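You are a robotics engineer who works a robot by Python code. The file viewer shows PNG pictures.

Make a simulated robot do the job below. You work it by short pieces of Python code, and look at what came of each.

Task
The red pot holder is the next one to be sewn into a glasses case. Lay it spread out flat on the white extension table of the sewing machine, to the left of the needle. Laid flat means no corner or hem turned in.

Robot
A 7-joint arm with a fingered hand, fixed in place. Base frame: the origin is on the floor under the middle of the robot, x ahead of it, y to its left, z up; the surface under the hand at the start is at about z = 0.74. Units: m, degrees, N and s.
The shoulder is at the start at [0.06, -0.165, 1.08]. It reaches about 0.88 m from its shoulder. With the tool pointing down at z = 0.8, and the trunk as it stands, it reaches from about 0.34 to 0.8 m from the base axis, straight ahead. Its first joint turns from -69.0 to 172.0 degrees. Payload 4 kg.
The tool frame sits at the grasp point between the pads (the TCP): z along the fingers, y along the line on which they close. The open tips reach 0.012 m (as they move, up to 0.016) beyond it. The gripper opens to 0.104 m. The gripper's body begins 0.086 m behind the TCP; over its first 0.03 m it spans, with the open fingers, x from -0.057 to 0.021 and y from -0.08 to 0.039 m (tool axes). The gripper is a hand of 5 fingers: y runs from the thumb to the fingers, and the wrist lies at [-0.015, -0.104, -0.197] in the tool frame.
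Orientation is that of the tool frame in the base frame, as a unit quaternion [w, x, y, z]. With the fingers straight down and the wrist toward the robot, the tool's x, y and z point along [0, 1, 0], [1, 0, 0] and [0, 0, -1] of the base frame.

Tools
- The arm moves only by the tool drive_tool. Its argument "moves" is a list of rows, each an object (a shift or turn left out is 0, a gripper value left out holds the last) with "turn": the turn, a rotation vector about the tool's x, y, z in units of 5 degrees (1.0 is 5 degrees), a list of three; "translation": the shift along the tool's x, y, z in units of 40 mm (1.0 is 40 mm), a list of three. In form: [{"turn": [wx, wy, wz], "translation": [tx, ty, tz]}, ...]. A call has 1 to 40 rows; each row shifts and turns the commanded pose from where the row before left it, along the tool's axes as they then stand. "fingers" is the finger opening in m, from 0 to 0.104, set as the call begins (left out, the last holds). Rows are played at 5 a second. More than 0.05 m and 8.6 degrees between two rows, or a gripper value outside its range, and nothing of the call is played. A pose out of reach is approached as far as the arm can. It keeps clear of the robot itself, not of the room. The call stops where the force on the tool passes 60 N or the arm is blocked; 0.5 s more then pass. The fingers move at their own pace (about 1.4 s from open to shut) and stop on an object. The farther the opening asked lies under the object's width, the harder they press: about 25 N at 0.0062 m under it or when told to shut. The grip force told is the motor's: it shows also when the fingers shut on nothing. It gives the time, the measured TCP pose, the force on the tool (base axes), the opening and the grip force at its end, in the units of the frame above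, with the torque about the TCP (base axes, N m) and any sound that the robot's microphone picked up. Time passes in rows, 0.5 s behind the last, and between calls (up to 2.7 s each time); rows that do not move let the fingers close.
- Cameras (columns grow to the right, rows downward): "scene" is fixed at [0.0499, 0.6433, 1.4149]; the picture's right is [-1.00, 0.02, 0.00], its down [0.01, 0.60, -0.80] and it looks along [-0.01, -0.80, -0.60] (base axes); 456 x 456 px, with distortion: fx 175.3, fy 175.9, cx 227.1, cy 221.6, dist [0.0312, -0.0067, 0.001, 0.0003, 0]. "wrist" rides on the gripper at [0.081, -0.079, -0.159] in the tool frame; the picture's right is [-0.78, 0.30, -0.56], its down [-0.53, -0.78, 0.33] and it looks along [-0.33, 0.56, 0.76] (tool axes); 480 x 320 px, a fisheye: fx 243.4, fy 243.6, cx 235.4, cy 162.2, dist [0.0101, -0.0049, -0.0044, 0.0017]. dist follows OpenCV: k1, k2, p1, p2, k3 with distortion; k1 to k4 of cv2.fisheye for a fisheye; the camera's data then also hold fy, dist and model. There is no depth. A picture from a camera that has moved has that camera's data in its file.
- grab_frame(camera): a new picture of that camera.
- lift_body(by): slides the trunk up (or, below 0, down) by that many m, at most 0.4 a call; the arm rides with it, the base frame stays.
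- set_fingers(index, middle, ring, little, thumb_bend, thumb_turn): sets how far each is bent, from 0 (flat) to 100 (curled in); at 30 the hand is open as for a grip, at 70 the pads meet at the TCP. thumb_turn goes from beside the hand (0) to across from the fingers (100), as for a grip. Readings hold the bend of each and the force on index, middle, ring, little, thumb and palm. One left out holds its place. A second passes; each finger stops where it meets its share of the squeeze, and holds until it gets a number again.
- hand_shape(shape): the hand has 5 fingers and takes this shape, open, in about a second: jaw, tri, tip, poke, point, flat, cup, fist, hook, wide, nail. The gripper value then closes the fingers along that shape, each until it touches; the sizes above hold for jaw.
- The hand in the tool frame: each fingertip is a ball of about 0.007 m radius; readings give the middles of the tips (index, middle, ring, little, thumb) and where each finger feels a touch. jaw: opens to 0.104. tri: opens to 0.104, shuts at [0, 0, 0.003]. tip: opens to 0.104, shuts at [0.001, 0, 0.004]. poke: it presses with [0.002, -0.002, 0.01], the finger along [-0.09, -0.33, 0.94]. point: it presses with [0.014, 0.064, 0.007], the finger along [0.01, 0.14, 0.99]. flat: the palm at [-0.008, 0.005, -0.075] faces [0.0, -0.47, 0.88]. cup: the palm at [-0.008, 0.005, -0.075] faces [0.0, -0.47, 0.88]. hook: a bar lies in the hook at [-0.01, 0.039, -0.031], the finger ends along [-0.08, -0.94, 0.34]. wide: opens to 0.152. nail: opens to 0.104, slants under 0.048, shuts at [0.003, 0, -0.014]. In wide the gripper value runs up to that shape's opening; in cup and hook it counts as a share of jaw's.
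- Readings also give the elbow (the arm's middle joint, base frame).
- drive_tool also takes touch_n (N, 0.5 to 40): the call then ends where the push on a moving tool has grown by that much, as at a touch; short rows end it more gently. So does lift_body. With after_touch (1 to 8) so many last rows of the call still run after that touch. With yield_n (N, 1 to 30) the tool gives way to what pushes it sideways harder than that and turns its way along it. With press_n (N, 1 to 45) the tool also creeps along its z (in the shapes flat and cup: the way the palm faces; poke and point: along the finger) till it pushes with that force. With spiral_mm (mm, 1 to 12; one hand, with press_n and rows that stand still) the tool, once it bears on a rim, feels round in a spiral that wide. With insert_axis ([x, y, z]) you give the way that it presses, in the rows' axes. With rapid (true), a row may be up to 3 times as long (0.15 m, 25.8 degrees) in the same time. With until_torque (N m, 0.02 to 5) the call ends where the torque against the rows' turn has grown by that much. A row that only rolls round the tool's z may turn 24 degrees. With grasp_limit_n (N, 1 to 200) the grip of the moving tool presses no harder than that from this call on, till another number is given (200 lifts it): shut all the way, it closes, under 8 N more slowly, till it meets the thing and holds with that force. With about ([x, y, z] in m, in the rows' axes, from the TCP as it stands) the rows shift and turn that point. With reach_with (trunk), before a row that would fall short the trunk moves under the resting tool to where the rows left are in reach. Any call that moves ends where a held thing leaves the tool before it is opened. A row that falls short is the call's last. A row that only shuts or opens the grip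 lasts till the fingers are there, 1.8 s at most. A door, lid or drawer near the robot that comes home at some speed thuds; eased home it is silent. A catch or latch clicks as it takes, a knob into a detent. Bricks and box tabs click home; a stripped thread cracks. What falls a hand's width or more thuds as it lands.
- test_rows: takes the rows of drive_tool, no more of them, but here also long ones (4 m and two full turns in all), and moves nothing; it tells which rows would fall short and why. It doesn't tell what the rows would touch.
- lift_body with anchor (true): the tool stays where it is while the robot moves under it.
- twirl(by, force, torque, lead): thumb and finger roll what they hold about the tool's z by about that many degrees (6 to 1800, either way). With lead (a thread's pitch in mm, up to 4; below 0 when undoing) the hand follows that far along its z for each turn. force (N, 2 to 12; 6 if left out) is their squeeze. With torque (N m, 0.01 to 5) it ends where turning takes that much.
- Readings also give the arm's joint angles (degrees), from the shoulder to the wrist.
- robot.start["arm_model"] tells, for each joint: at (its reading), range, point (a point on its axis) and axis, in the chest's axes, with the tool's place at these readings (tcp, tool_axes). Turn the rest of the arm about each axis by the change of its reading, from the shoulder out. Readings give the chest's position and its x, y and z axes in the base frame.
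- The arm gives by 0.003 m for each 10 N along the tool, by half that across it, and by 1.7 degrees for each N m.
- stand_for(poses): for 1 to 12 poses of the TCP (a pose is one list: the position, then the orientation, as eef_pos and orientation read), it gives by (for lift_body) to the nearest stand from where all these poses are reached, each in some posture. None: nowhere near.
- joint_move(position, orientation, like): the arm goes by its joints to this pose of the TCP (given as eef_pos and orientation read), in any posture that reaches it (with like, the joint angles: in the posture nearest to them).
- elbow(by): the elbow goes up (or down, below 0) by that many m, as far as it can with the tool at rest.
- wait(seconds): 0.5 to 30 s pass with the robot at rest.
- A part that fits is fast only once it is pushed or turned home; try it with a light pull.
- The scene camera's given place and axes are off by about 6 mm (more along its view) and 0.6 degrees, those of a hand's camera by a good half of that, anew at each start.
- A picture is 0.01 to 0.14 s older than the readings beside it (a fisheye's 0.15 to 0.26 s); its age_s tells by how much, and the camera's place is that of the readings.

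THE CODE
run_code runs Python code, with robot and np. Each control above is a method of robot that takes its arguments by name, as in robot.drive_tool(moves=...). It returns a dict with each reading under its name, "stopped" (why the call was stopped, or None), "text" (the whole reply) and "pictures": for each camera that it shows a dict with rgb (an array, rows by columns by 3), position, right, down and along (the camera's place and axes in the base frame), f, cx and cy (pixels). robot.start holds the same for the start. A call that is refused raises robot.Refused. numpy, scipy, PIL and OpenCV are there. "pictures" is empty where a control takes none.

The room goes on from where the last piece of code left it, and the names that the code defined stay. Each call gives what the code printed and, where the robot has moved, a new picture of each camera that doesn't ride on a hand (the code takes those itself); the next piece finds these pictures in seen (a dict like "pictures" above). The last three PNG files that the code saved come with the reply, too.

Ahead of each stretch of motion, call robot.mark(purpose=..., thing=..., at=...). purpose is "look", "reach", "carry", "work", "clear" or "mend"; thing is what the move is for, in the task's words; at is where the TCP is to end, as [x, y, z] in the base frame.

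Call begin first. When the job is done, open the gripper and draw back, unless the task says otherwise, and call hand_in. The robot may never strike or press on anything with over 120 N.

Request:
begin()

```text
The code runs in /workdir/runs/start0.
t: 0.0
eef_pos: [0.5086, -0.1188, 1.0819]
orientation: [-0.002, 0.707, 0.708, 0.0]
ft_force: [0.1, 0.1, -0.1]
torque: [-0.03, 0.01, -0.05]
opening: 0.1036
finger_force: 0.0
shape: jaw
bend: [30.0, 30.0, 30.0, 30.0, 30.0, 97.0]
finger forces: [0.1, 0.0, 0.1, 0.1, 0.0, 0.1]
fingertips: [[0.0059, 0.0576, 0.0023], [-0.011, 0.059, 0.0046], [-0.0275, 0.0592, 0.0001], [-0.0426, 0.0568, -0.0187], [-0.0005, -0.0589, 0.002]]
joint angles: [91.5, 42.3, -53.5, 113.2, -110.4, 109.0, -121.0]
elbow: [0.3216, -0.381, 1.0979]
trunk travel left (down, up): [-0.575, 0.335]
chest position: [0.0025, -0.0026, 1.0809]
chest axes: [[1.0, 0.0002, -0.0025], [-0.0002, 1.0, 0.0025], [0.0025, -0.0025, 1.0]]
at 0 s; pictures: scene
```

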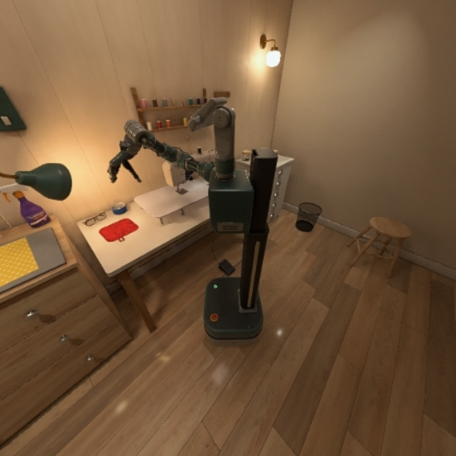

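```python
from PIL import Image
import cv2, json
print(robot.start.keys())
for k,v in robot.start.items():
    if k not in ('pictures',): print(k, v)
s=robot.grab_frame(camera='scene'); w=robot.grab_frame(camera='wrist')
print(s.keys())
def pic(r):
    if 'pictures' in r: 
        return list(r['pictures'].values())[0]
    return r
S=pic(s);W=pic(w)
for P in (S,W):
    print({k:v for k,v in P.items() if k!='rgb'})
Image.fromarray(S['rgb']).crop((60,120,260,300)).resize((1200,1080),Image.LANCZOS).save('s.png')
Image.fromarray(W['rgb']).resize((1440,960),Image.LANCZOS).save('w.png')
```

```text
dict_keys(['stopped', 'text', 't', 'eef_pos', 'orientation', 'ft_force', 'torque', 'opening', 'finger_force', 'shape', 'bend', 'finger forces', 'fingertips', 'joint angles', 'elbow', 'trunk travel left (down, up)', 'chest position', 'chest axes', 'pictures', 'arm_model'])
stopped None
text t: 0.0
eef_pos: [0.5086, -0.1188, 1.0819]
orientation: [-0.002, 0.707, 0.708, 0.0]
ft_force: [0.1, 0.1, -0.1]
torque: [-0.03, 0.01, -0.05]
opening: 0.1036
finger_force: 0.0
shape: jaw
bend: [30.0, 30.0, 30.0, 30.0, 30.0, 97.0]
finger forces: [0.1, 0.0, 0.1, 0.1, 0.0, 0.1]
fingertips: [[0.0059, 0.0576, 0.0023], [-0.011, 0.059, 0.0046], [-0.0275, 0.0592, 0.0001], [-0.0426, 0.0568, -0.0187], [-0.0005, -0.0589, 0.002]]
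joint angles: [91.5, 42.3, -53.5, 113.2, -110.4, 109.0, -121.0]
elbow: [0.3216, -0.381, 1.0979]
trunk travel left (down, up): [-0.575, 0.335]
chest position: [0.0025, -0.0026, 1.0809]
chest axes: [[1.0, 0.0002, -0.0025], [-0.0002, 1.0, 0.0025], [0.0025, -0.0025, 1.0]]
t 0.0
eef_pos [0.5086, -0.1188, 1.0819]
orientation [-0.002, 0.707, 0.708, 0.0]
ft_force [0.1, 0.1, -0.1]
torque [-0.03, 0.01, -0.05]
opening 0.1036
finger_force 0.0
shape jaw
bend [30.0, 30.0, 30.0, 30.0, 30.0, 97.0]
finger forces [0.1, 0.0, 0.1, 0.1, 0.0, 0.1]
fingertips [[0.0059, 0.0576, 0.0023], [-0.011, 0.059, 0.0046], [-0.0275, 0.0592, 0.0001], [-0.0426, 0.0568, -0.0187], [-0.0005, -0.0589, 0.002]]
joint angles [91.5, 42.3, -53.5, 113.2, -110.4, 109.0, -121.0]
elbow [0.3216, -0.381, 1.0979]
trunk travel left (down, up) [-0.575, 0.335]
chest position [0.0025, -0.0026, 1.0809]
chest axes [[1.0, 0.0002, -0.0025], [-0.0002, 1.0, 0.0025], [0.0025, -0.0025, 1.0]]
arm_model {'at': [91.5, 42.31, -53.48, 113.18, -110.37, 108.98, -121.03], 'range': [[-66.0, 170.0], [-23.0, 147.0], [-147.0, 147.0], [2.0, 144.0], [-164.0, 164.0], [-115.0, 115.0], [-172.0, 172.0]], 'point': [[0.0573, -0.0923, 0.0003], [0.0573, -0.1623, 0.0005], [0.1327, -0.2309, 0.0028], [0.3191, -0.3792, 0.0204], [0.3563, -0.3036, 0.082], [0.3977, -0.1268, 0.2019], [0.431, -0.1269, 0.1581]], 'axis': [[0.0, -1.0, 0.0025], [0.0287, -0.0025, -0.9996], [0.7393, -0.673, 0.0229], [-0.4234, -0.4381, 0.793], [0.1903, 0.8127, 0.5507], [-0.6829, 0.5126, -0.5205], [0.605, -0.0024, -0.7962]], 'slides': [False, False, False, False, False, False, False], 'tcp': [0.5029, -0.1124, 0.005], 'tool_axes': [[-0.0012, 1.0, -0.0039], [1.0, 0.0012, 0.004], [0.004, -0.0039, -1.0]]}
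dict_keys(['stopped', 'text', 'taken', 'pictures'])
{'position': array([0.0499, 0.6433, 1.4149]), 'right': array([-0.9999,  0.0166,  0.    ]), 'down': array([ 0.01  ,  0.6037, -0.7971]), 'along': array([-0.0132, -0.797 , -0.6038]), 'f': 175.3, 'cx': 227.1, 'cy': 221.6, 'fy': 175.9, 'dist': array([ 0.0312, -0.0067,  0.001 ,  0.0003,  0.    ]), 'model': 'radial', 'age_s': 0.109}
{'position': array([ 0.429 , -0.0372,  1.2422]), 'right': array([ 0.2974, -0.7764,  0.5557]), 'down': array([-0.7767, -0.5351, -0.3322]), 'along': array([ 0.5553, -0.3328, -0.7621]), 'f': 243.4, 'cx': 235.4, 'cy': 162.2, 'fy': 243.6, 'dist': array([ 0.0101, -0.0049, -0.0044,  0.0017]), 'model': 'fisheye', 'age_s': 0.207}
at 0 s; pictures: s.png, w.png
```

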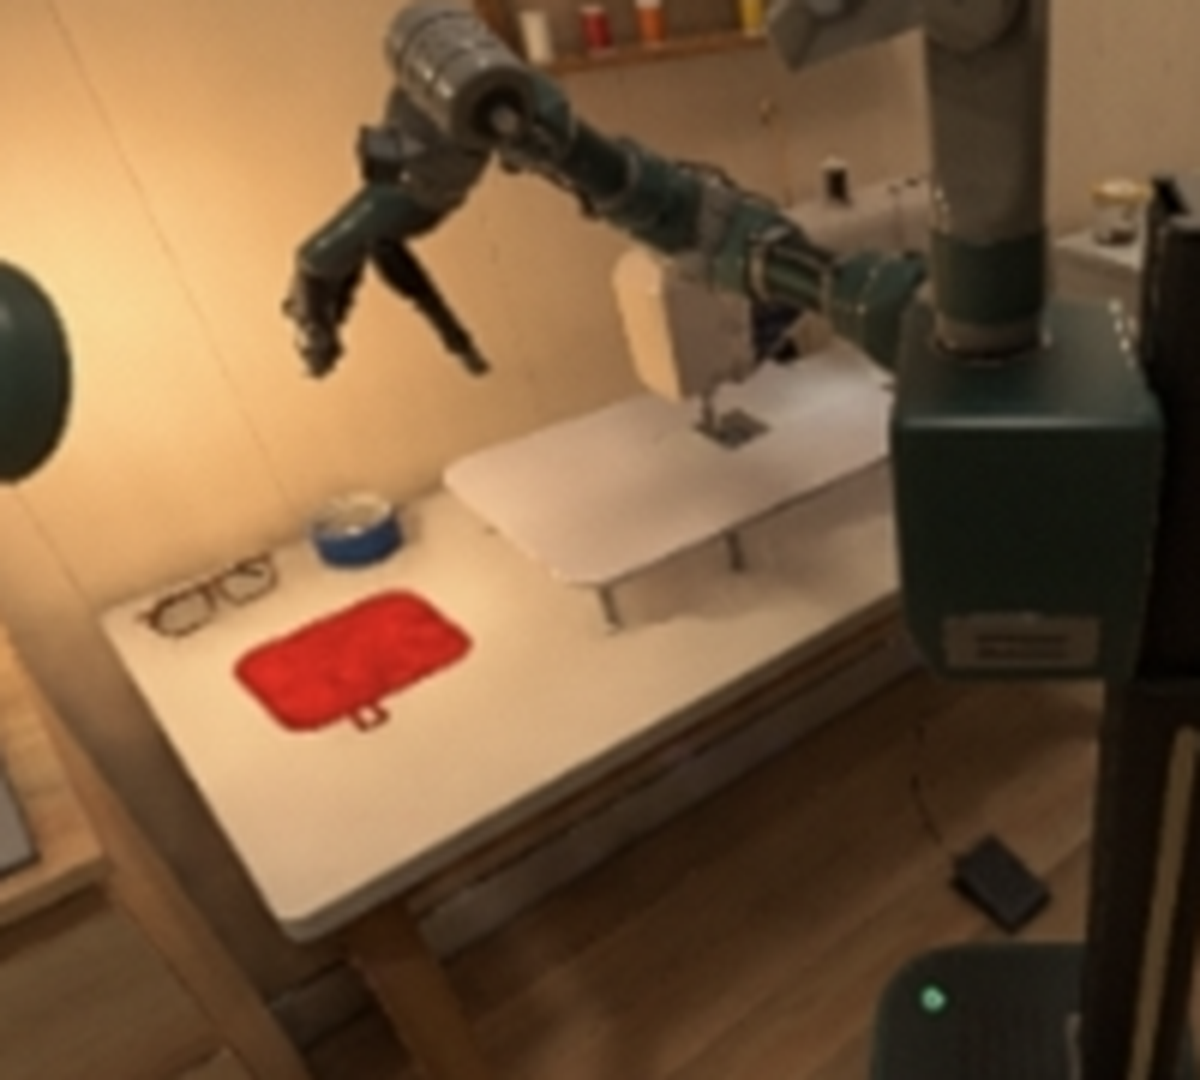

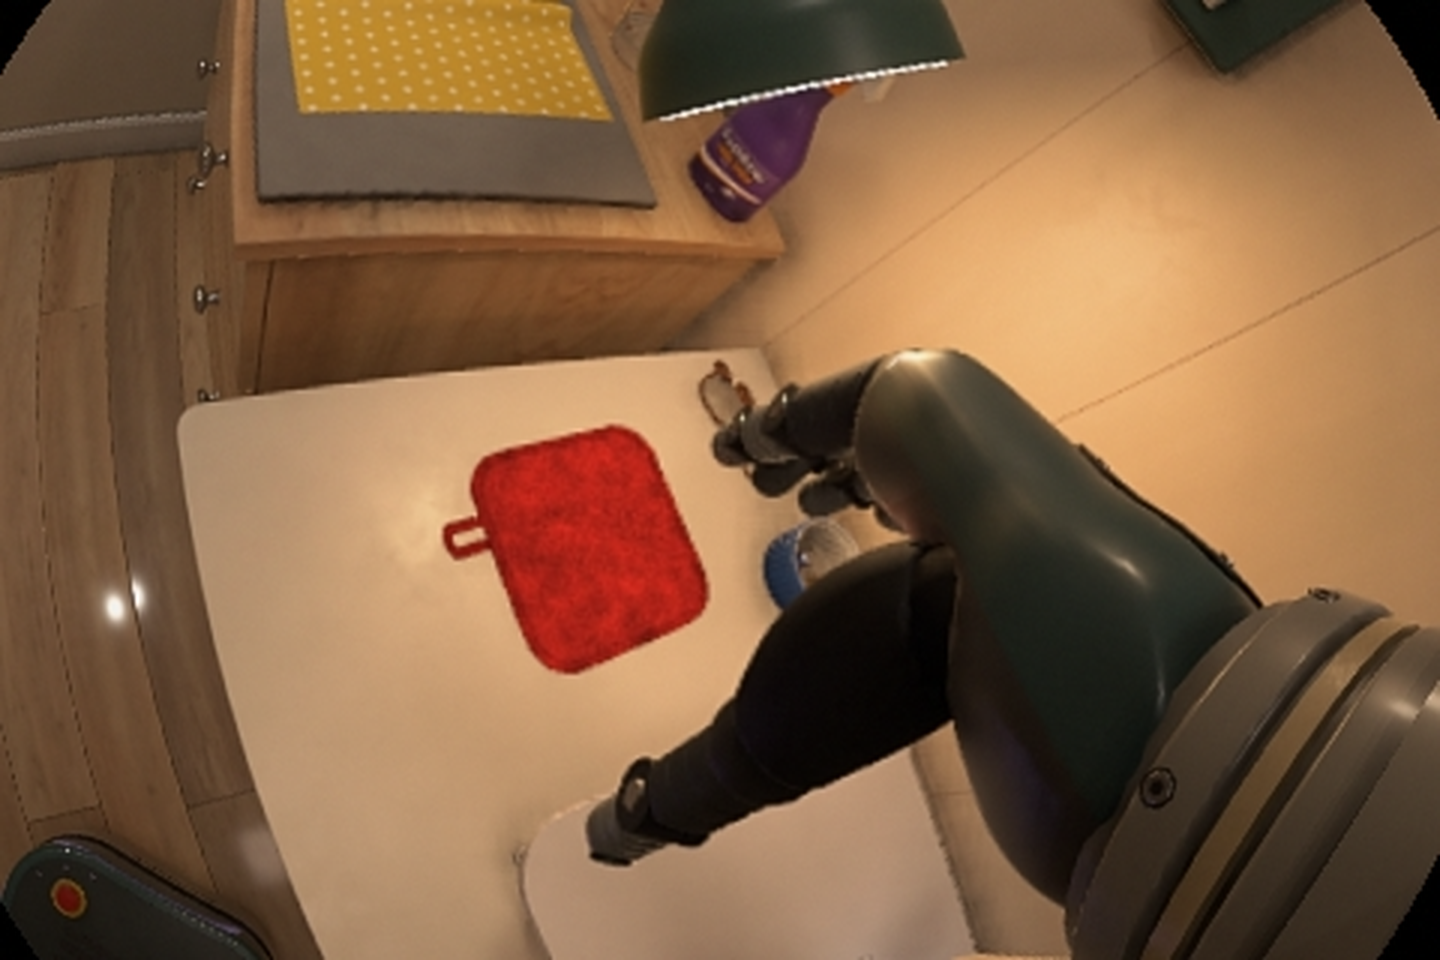

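```python
from scipy.spatial.transform import Rotation as Rot
from PIL import ImageDraw
def Kmat(P): return np.array([[P['f'],0,P['cx']],[0,P['fy'],P['cy']],[0,0,1.]])
def Rc(P): return np.array([P['right'],P['down'],P['along']])
def proj(P,X):
    X=np.asarray(X,float).reshape(-1,3)
    c=(X-P['position'])@Rc(P).T
    if P['model']=='fisheye':
        r=np.hypot(c[:,0],c[:,1]); th=np.arctan2(r,c[:,2]); k=P['dist']
        td=th*(1+k[0]*th**2+k[1]*th**4+k[2]*th**6+k[3]*th**8)
        s=td/np.maximum(r,1e-9)
        return np.stack([P['f']*c[:,0]*s+P['cx'],P['fy']*c[:,1]*s+P['cy']],1)
    x=c[:,0]/c[:,2];y=c[:,1]/c[:,2];k1,k2,p1,p2,k3=P['dist'];r2=x*x+y*y
    q=1+k1*r2+k2*r2**2+k3*r2**3
    xd=x*q+2*p1*x*y+p2*(r2+2*x*x); yd=y*q+p1*(r2+2*y*y)+2*p2*x*y
    return np.stack([P['f']*xd+P['cx'],P['fy']*yd+P['cy']],1)
def ray(P,uv):
    uv=np.asarray(uv,float).reshape(-1,1,2)
    if P['model']=='fisheye':
        n=cv2.fisheye.undistortPoints(uv,Kmat(P),np.array(P['dist']).reshape(4,1))
    else: n=cv2.undistortPoints(uv,Kmat(P),np.array(P['dist']))
    n=n.reshape(-1,2); d=np.c_[n,np.ones(len(n))]@Rc(P)
    return d/np.linalg.norm(d,axis=1,keepdims=True)
def onz(P,uv,z):
    d=ray(P,uv); t=(z-P['position'][2])/d[:,2]
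    return P['position']+d*t[:,None]
def tri(Ps,uvs):
    A=np.zeros((3,3));b=np.zeros(3)
    for P,uv in zip(Ps,uvs):
        d=ray(P,uv)[0];M=np.eye(3)-np.outer(d,d);A+=M;b+=M@P['position']
    X=np.linalg.solve(A,b)
    return X,[np.round(proj(P,X)[0]-uv,1) for P,uv in zip(Ps,uvs)]
def top(P,z,xr=(0.2,0.9),yr=(-0.7,0.3),res=0.001,grid=0.05):
    # picture: up = +x, left = +y
    xs=np.arange(xr[1],xr[0],-res); ys=np.arange(yr[1],yr[0],-res)
    X,Y=np.meshgrid(xs,ys,indexing='ij')
    uv=proj(P,np.stack([X.ravel(),Y.ravel(),np.full(X.size,z)],1)).reshape(X.shape+(2,)).astype(np.float32)
    im=cv2.remap(P['rgb'],uv[...,0],uv[...,1],cv2.INTER_CUBIC)
    I=Image.fromarray(im);d=ImageDraw.Draw(I)
    if grid:
        for x in np.arange(np.ceil(xr[0]/grid)*grid,xr[1],grid):
            r=(xr[1]-x)/res; d.text((2,r-5),f'{x:.2f}',fill=(0,255,255))
            for y in np.arange(np.ceil(yr[0]/grid)*grid,yr[1],grid):
                c=(yr[1]-y)/res; d.line([c-2,r,c+2,r],fill=(0,255,255)); d.line([c,r-2,c,r+2],fill=(0,255,255))
        for y in np.arange(np.ceil(yr[0]/grid)*grid,yr[1],grid):
            d.text(((yr[1]-y)/res-12,2),f'{y:.2f}',fill=(0,255,255))
    return I
S0,W0=S,W
top(S0,0.74,xr=(0.0,0.9),yr=(-0.9,0.3)).save('s.png')
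top(W0,0.74,xr=(0.0,0.9),yr=(-0.9,0.3)).save('w.png')
```

```text
at 0 s; pictures: s.png, w.png
```

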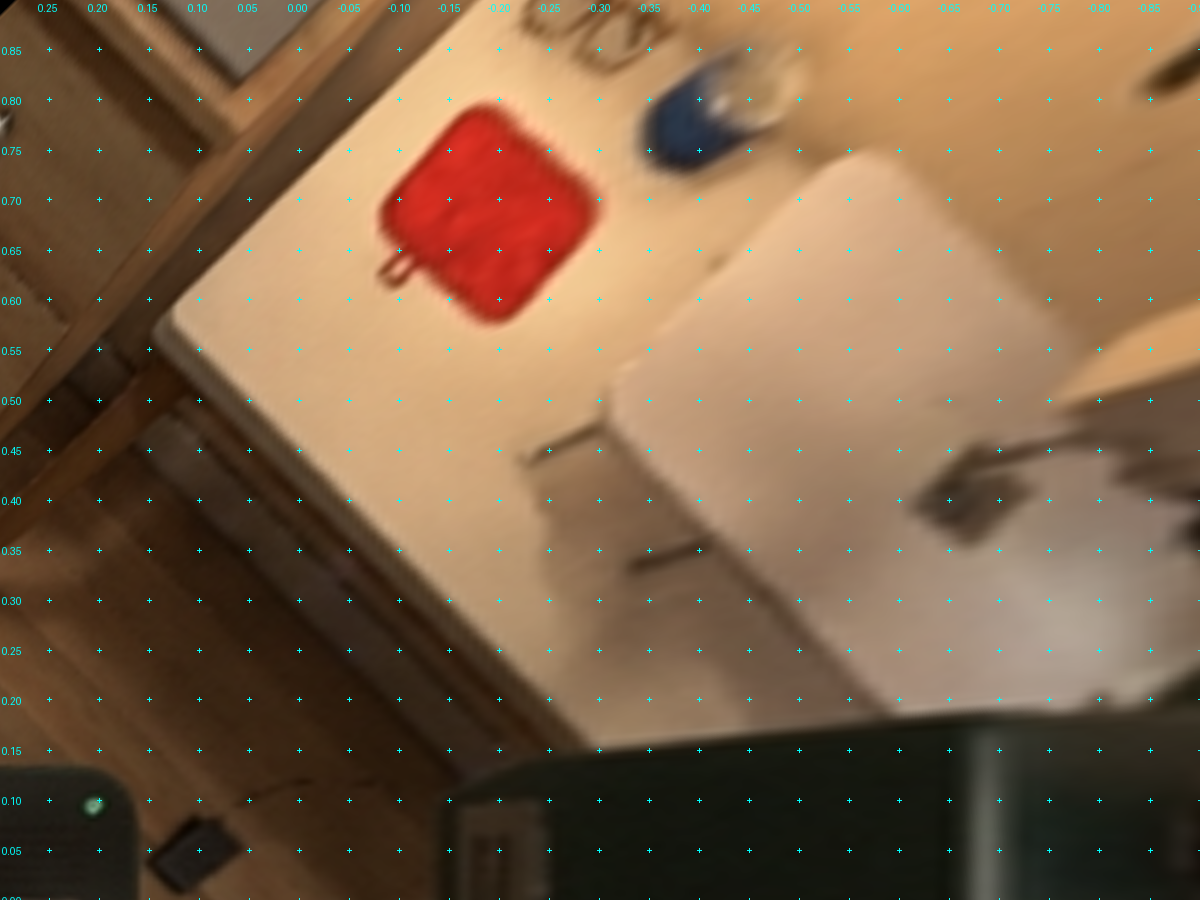

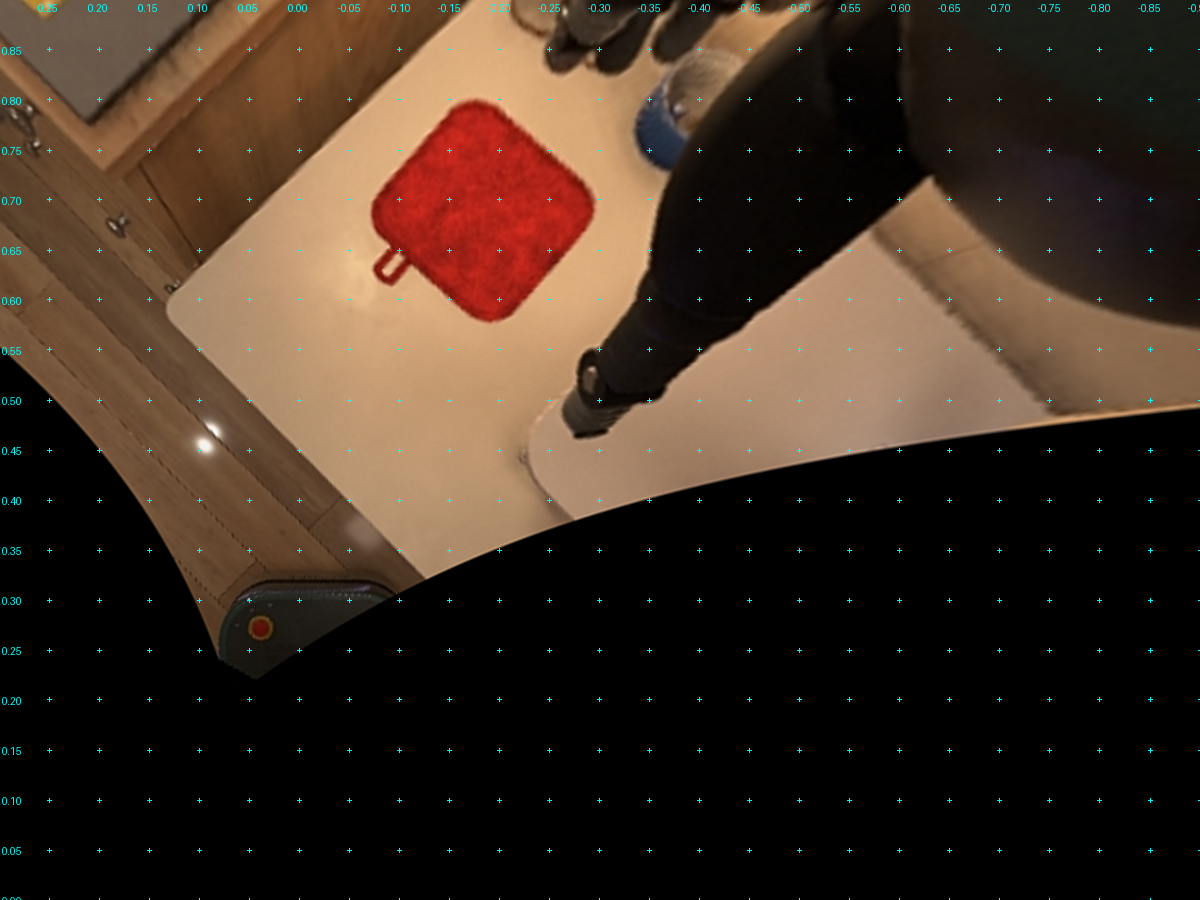

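```python
top(S0,0.81,xr=(0.0,0.9),yr=(-0.9,0.3)).save('s.png')
top(W0,0.81,xr=(0.0,0.9),yr=(-0.9,0.3)).save('w.png')
Image.fromarray(S0['rgb']).crop((125,145,225,235)).resize((1200,1080),Image.BICUBIC).save('s2.png')
```

```text
at 0 s; pictures: s.png, w.png, s2.png
```

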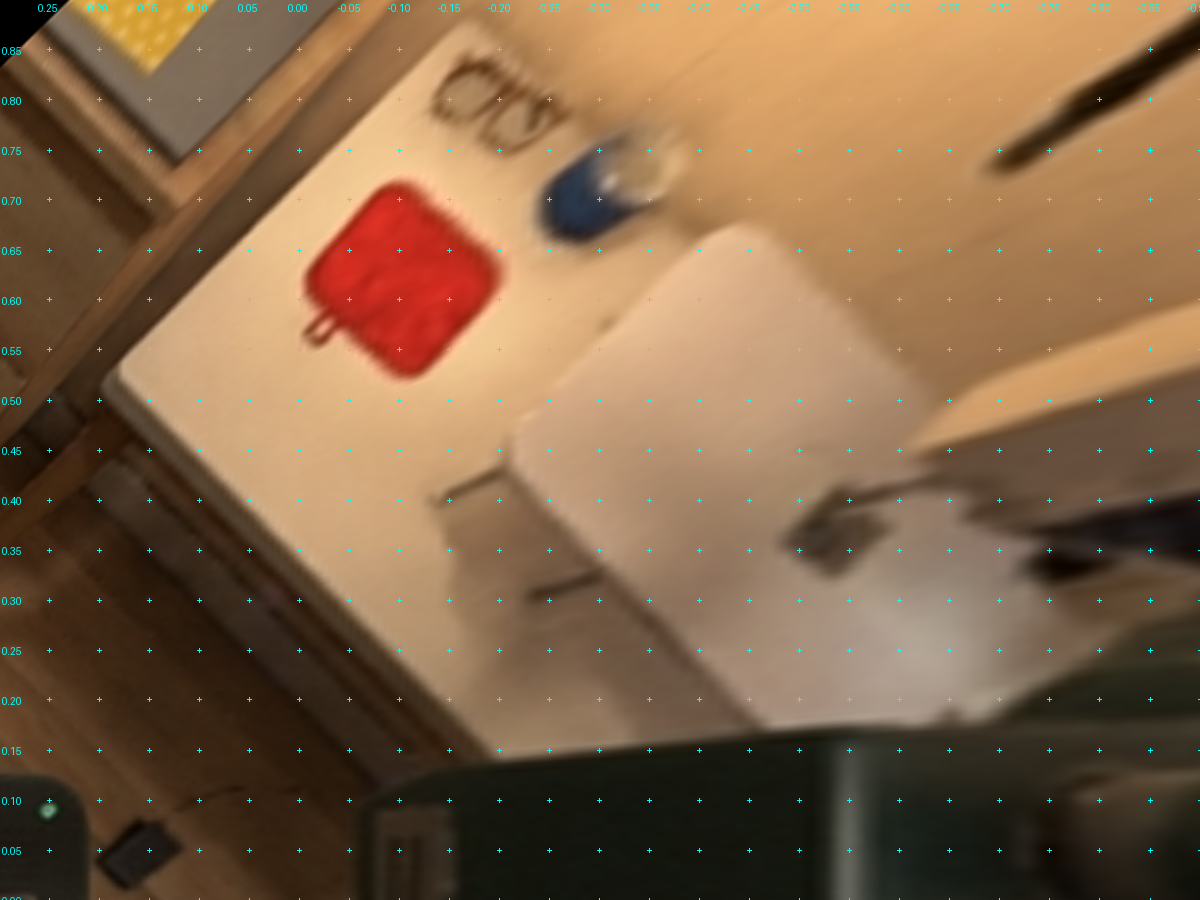

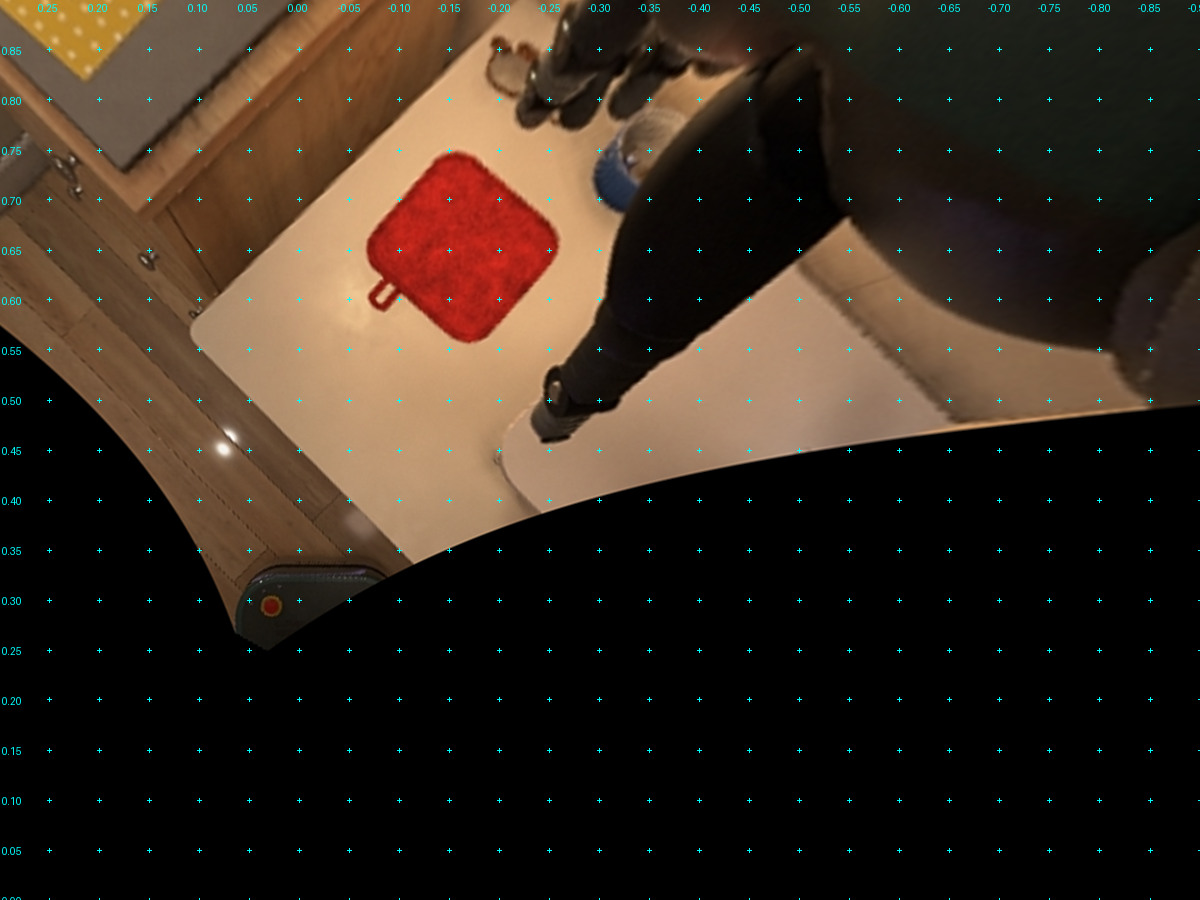

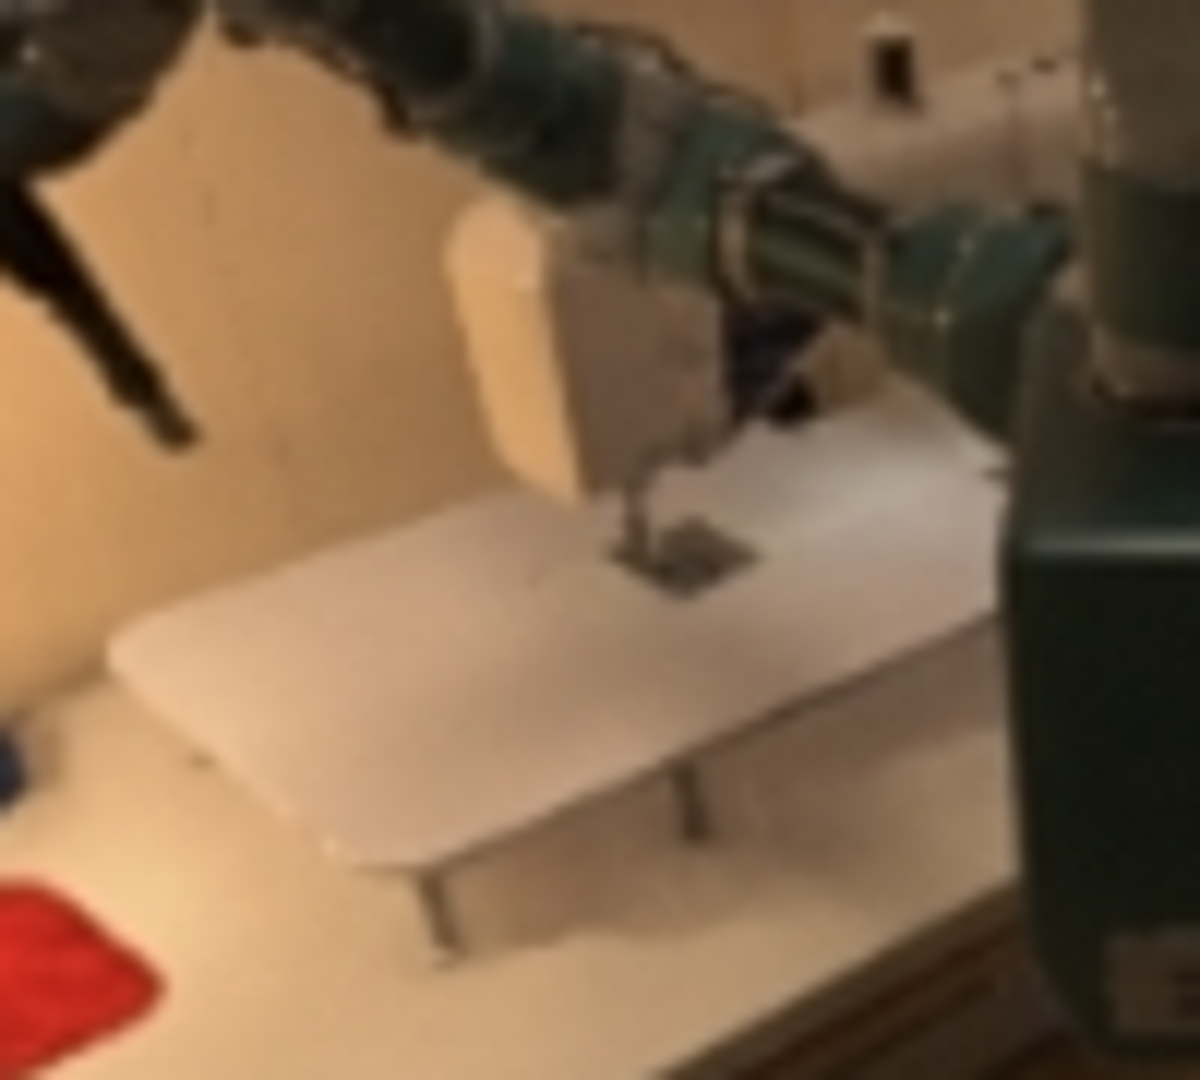

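```python
def redmask(P):
    im=P['rgb'].astype(float); r,g,b=im[...,0],im[...,1],im[...,2]
    return ((r>2.6*g)&(r>2.6*b)&(r>70)).astype(np.uint8)
def outline(P,z,near=None):
    big=cv2.resize(P['rgb'],None,fx=4,fy=4,interpolation=cv2.INTER_CUBIC)
    m=redmask({'rgb':big}); cs,_=cv2.findContours(m,cv2.RETR_EXTERNAL,cv2.CHAIN_APPROX_NONE)
    c=max(cs,key=cv2.contourArea)[:,0,:]; uv=(c+0.5)/4-0.5
    return onz(P,uv,z)
def rect(X):
    im=np.zeros((1200,1400),np.uint8); p=np.c_[(X[:,1]+1.0)*1000,X[:,0]*1000].astype(np.int32)
    cv2.fillPoly(im,[p],1); im=cv2.morphologyEx(im,cv2.MORPH_OPEN,cv2.getStructuringElement(cv2.MORPH_ELLIPSE,(35,35)))
    yy,xx=np.nonzero(im); q=np.c_[yy/1000,xx/1000-1.0].astype(np.float32)
    return cv2.minAreaRect(q), len(q)*1e-6
for P in (S0,W0): print(rect(outline(P,0.745)))
U=np.array([-1,-1,0])/2**.5; V=np.array([1,-1,0])/2**.5
def uvz(X): X=np.asarray(X); return np.stack([X@U,X@V,X[...,2]],-1)
def xyz(u,v,z): return u*U+v*V+np.array([0,0,z])
def onv(P,uv,v):
    d=ray(P,uv); t=(v-P['position']@V)/(d@V); return P['position']+d*t[:,None]
c2=lambda x,y:(125+(x+.5)/12-.5,145+(y+.5)/12-.5)
for n,p,v in [('top front',c2(548,280),0.61),('bot front',c2(580,500),0.61),('top',c2(500,195),0.66),('top back',c2(447,250),0.70),('bot back',c2(500,460),0.70),('spool top',c2(890,25),0.66),('body top',c2(800,125),0.69)]:
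    print(n,uvz(onv(S0,p,v)).round(3))
for n,p in [('foot',c2(640,555)),('plate',c2(685,555)),('FL',c2(370,870)),('BL',c2(105,650)),('front',c2(1000,605)),('back',c2(500,490)),('left',c2(250,785))]:
    print(n,uvz(onz(S0,p,0.815)).round(3))
def Rq(q): return Rot.from_quat([q[1],q[2],q[3],q[0]])
def qR(R): x=R.as_quat(); return [x[3],x[0],x[1],x[2]]
def Rdown(yaw):  # yaw of tool y from +x, degrees
    y=np.array([np.cos(np.radians(yaw)),np.sin(np.radians(yaw)),0]); z=np.array([0,0,-1.]); return Rot.from_matrix(np.c_[np.cross(y,z),y,z])
def rows_for(p0,R0,poses):
    out=[];p=np.array(p0,float);R=R0
    for pp,RR in poses:
        out.append({'translation':(R.inv().apply(np.array(pp)-p)/0.04).tolist(),'turn':(np.degrees((R.inv()*RR).as_rotvec())/5).tolist()}); p=np.array(pp,float);R=RR
    return out
st=robot.start
r=robot.test_rows(moves=rows_for(st['eef_pos'],Rq(st['orientation']),[(xyz(-0.357,0.675,0.80),Rdown(-45)),(xyz(-0.357,0.675,0.745),Rdown(-45)),(xyz(-0.33,0.55,1.0),Rdown(-45)),(xyz(-0.06,0.52,1.0),Rdown(-45)),(xyz(-0.06,0.68,0.82),Rdown(-45))]))
print(r)
```

```text
(((0.6800042390823364, -0.18105769157409668), (0.16962973773479462, 0.16186173260211945), 49.144615173339844), 0.025713)
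(((0.6838960647583008, -0.17900775372982025), (0.17784413695335388, 0.1783071607351303), 49.26791000366211), 0.02929)
top front [[0.051 0.61  1.008]]
bot front [[0.043 0.61  0.884]]
top [[0.059 0.66  1.039]]
top back [[0.042 0.7   1.004]]
bot back [[0.045 0.7   0.878]]
spool top [[0.331 0.66  1.077]]
body top [[0.278 0.69  1.023]]
foot [[0.096 0.651 0.815]]
plate [[0.115 0.631 0.815]]
FL [[-0.181  0.463  0.815]]
BL [[-0.179  0.767  0.815]]
front [[0.208 0.445 0.815]]
back [[0.084 0.792 0.815]]
left [[-0.186  0.576  0.815]]
{'stopped': None, 'text': 'every row is in reach\nfingertips at the last pose, as now bent (base frame): [[0.568, -0.474, 0.819], [0.557, -0.487, 0.818], [0.545, -0.499, 0.822], [0.532, -0.508, 0.841], [0.481, -0.395, 0.819]]', 'every row is in reach': '', 'fingertips at the last pose, as now bent (base frame)': [[0.568, -0.474, 0.819], [0.557, -0.487, 0.818], [0.545, -0.499, 0.822], [0.532, -0.508, 0.841], [0.481, -0.395, 0.819]], 'pictures': {}}
at 0 s; pictures: scene
```

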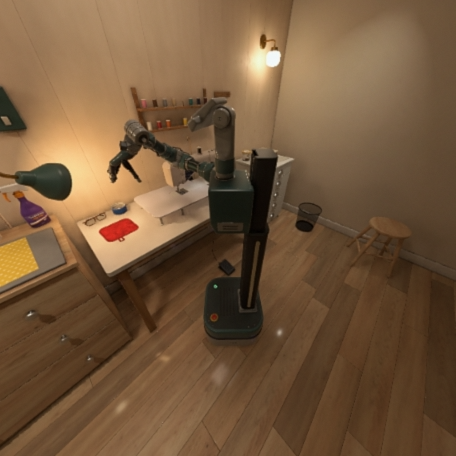

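```python
print('lamp',tri([S0,W0],[np.array([63,181.]),np.array([268,30.])]))
from scipy.interpolate import CubicSpline
from scipy.spatial.transform import Slerp
cur={'p':np.array(st['eef_pos']),'R':Rq(st['orientation'])}
def show(r):
    print('stopped:',r['stopped']); print(r['text'])
def ease(n): 
    t=np.arange(1,n+1)/n; return 0.5-0.5*np.cos(np.pi*t)
def curve(pts,R0,R1,step=0.035,n=None,eased=True):
    pts=np.array(pts,float); s=np.r_[0,np.cumsum(np.linalg.norm(np.diff(pts,axis=0),axis=1))]
    cs=CubicSpline(s,pts) if len(pts)>2 else (lambda t: pts[0]+np.outer(np.atleast_1d(t)/s[-1],pts[1]-pts[0]))
    ang=np.degrees((R0.inv()*R1).magnitude())
    if n is None: n=int(max(2,np.ceil(1.57*s[-1]/step),np.ceil(1.57*ang/7)))
    e=ease(n) if eased else np.arange(1,n+1)/n
    sl=Slerp([0,1],Rot.concatenate([R0,R1])); Pp=cs(e*s[-1])
    return [(Pp[i],sl(min(1,e[i]))) for i in range(n)]
def go(poses,**kw):
    r=robot.drive_tool(moves=rows_for(cur['p'],cur['R'],poses),**kw)
    if r['stopped'] or 'press_n' in kw or 'touch_n' in kw: cur['p']=np.array(r['eef_pos']); cur['R']=Rq(r['orientation'])
    else: cur['p']=np.array(poses[-1][0]); cur['R']=poses[-1][1]
    return r
C=np.array([0.684,-0.179,0.0]); yaw=-41; n=np.array([np.cos(np.radians(yaw)),np.sin(np.radians(yaw)),0])
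G=C+0.045*n
hover=G+[0,0,0.80]
robot.mark(purpose='reach',thing='red pot holder',at=(G+[0,0,0.76]).tolist())
r=go(curve([cur['p'],[0.66,-0.185,0.93],hover],cur['R'],Rdown(yaw),step=0.042),fingers=0.05); show(r)
W1=pic(robot.grab_frame(camera='wrist'))
Image.fromarray(W1['rgb']).resize((1440,960),Image.LANCZOS).save('w.png')
top(W1,0.745,xr=(0.5,0.9),yr=(-0.42,0.02),res=0.0004).save('t.png')
```

```text
lamp (array([ 0.73175417, -0.07266976,  1.10091681]), [array([-1.2, -1.1]), array([-2.8,  2.9])])
stopped: None
t: 3.9
eef_pos: [0.7179, -0.2061, 0.8002]
orientation: [0.001, 0.909, 0.417, 0.0]
ft_force: [-0.1, -0.3, -0.3]
torque: [0.01, -0.02, -0.01]
opening: 0.0502
finger_force: 0.0
shape: jaw
bend: [51.0, 51.0, 51.0, 51.0, 51.0, 100.0]
finger forces: [0.0, 0.0, 0.0, 0.0, 0.1, 0.0]
fingertips: [[0.0056, 0.0323, 0.0041], [-0.0109, 0.0317, 0.0048], [-0.0272, 0.0325, 0.0004], [-0.0414, 0.0337, -0.0115], [-0.0004, -0.033, 0.0032]]
joint angles: [75.8, 30.3, -78.2, 67.6, -139.6, 81.6, -100.2]
elbow: [0.3528, -0.3197, 1.0057]
joints allow a turn about the tool's z of: [50.0, -60.0]
trunk travel left (down, up): [-0.575, 0.335]
chest position: [0.0034, -0.0022, 1.0786]
chest axes: [[1.0, 0.0, -0.0034], [0.0, 1.0, 0.0024], [0.0034, -0.0024, 1.0]]
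at 4 s; pictures: scene, w.png, t.png
```

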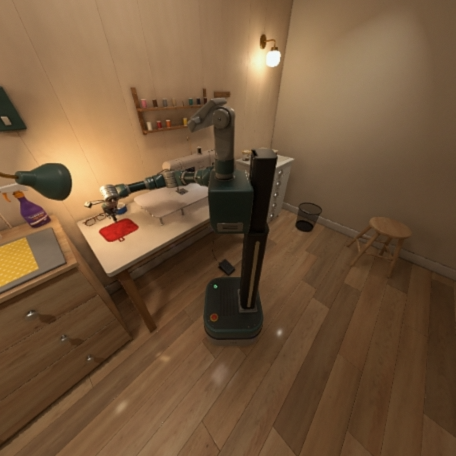

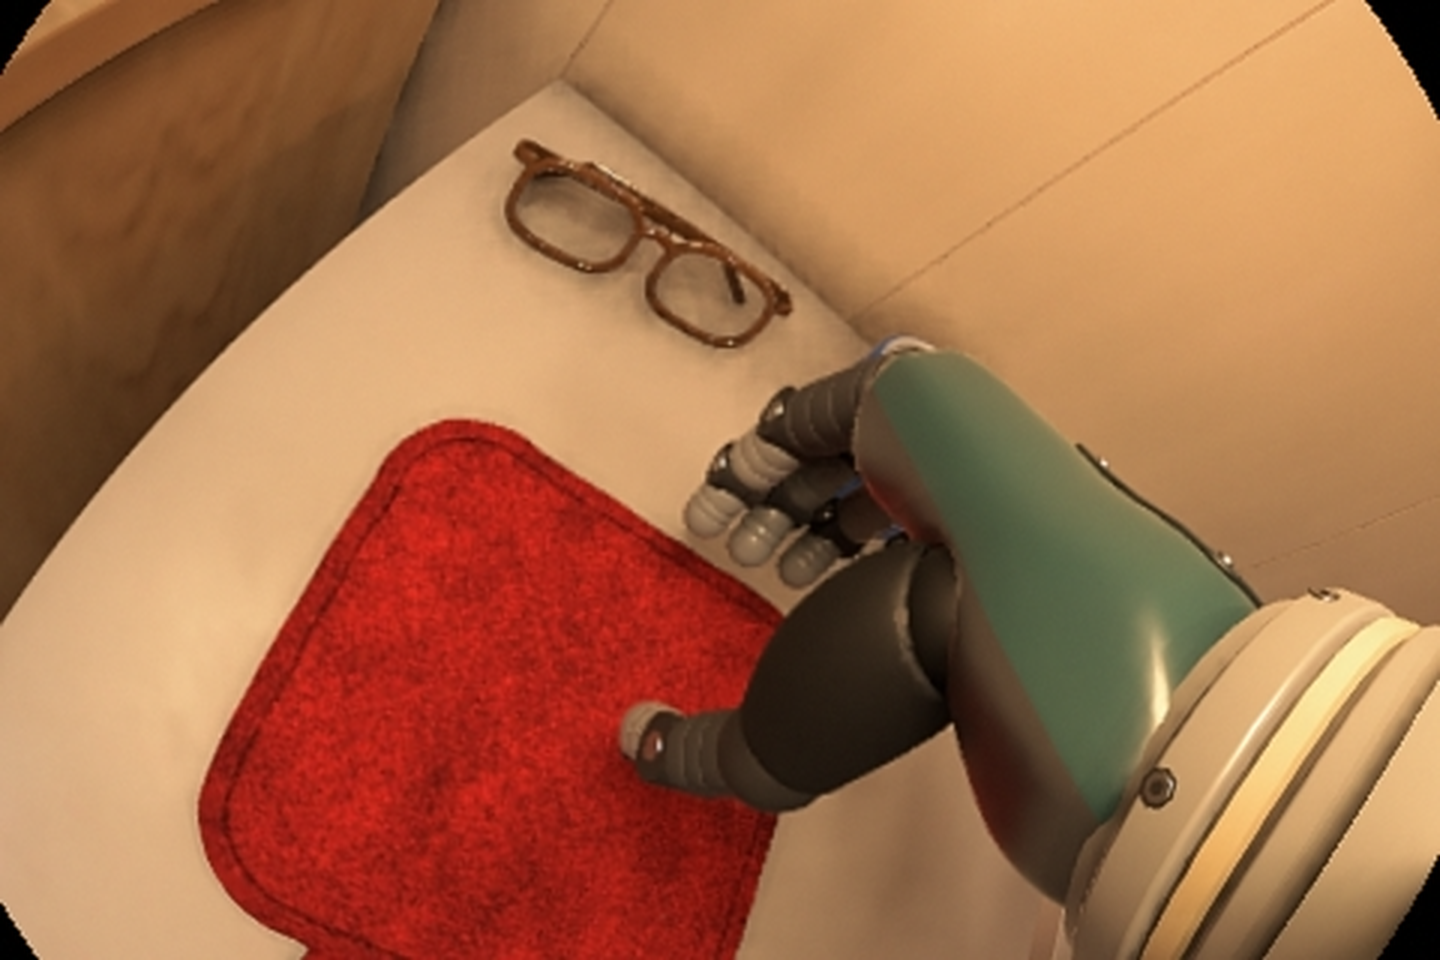

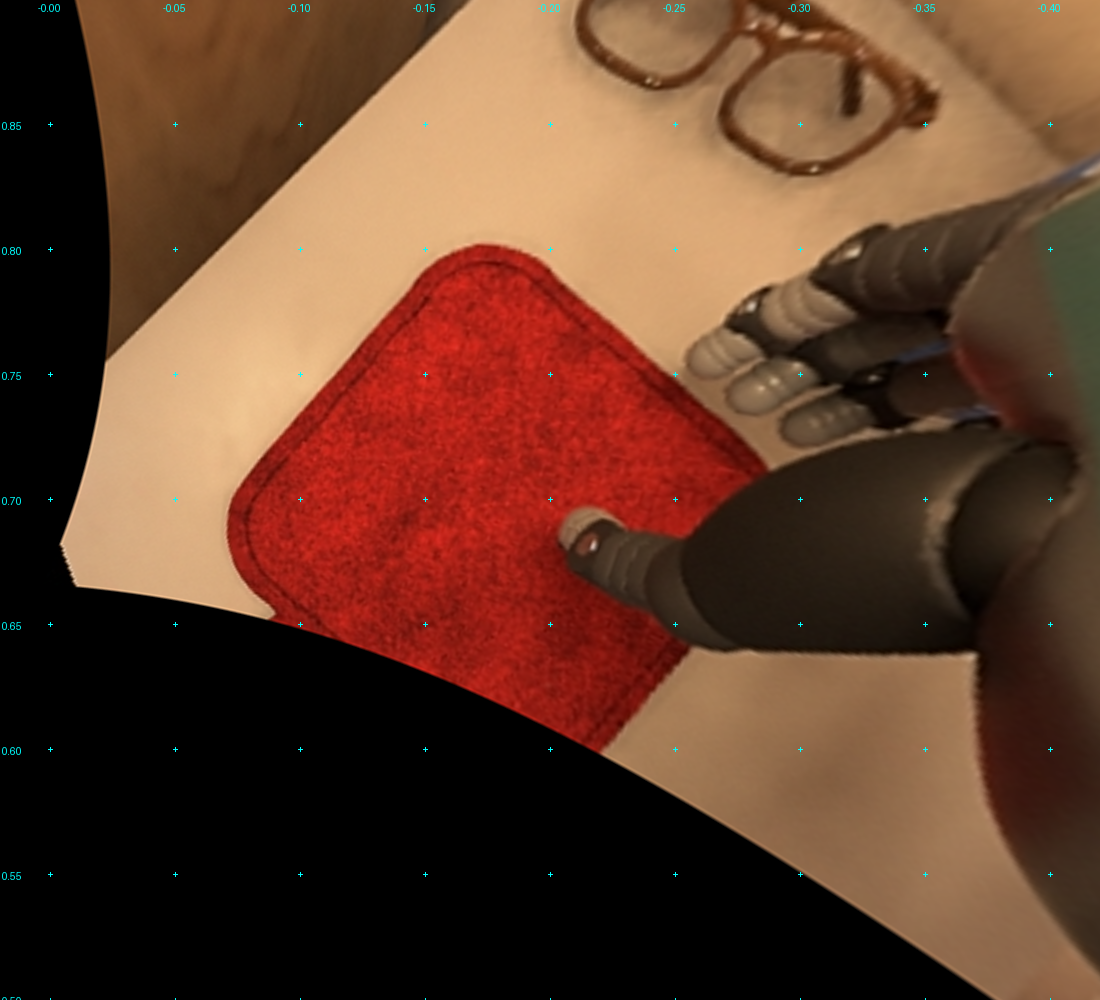

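```python
S1=pic(robot.grab_frame(camera='scene'))
a=Image.fromarray(S0['rgb']).crop((0,140,150,240)).resize((1200,800),Image.BICUBIC)
b=Image.fromarray(S1['rgb']).crop((0,140,150,240)).resize((1200,800),Image.BICUBIC)
a.save('a.png'); b.save('b.png')
Image.fromarray(S1['rgb']).crop((125,135,235,235)).resize((1100,1000),Image.BICUBIC).save('c.png')
print(W1['position'])
```

```text
[ 0.7099 -0.0945  0.9604]
at 4 s; pictures: a.png, b.png, c.png
```

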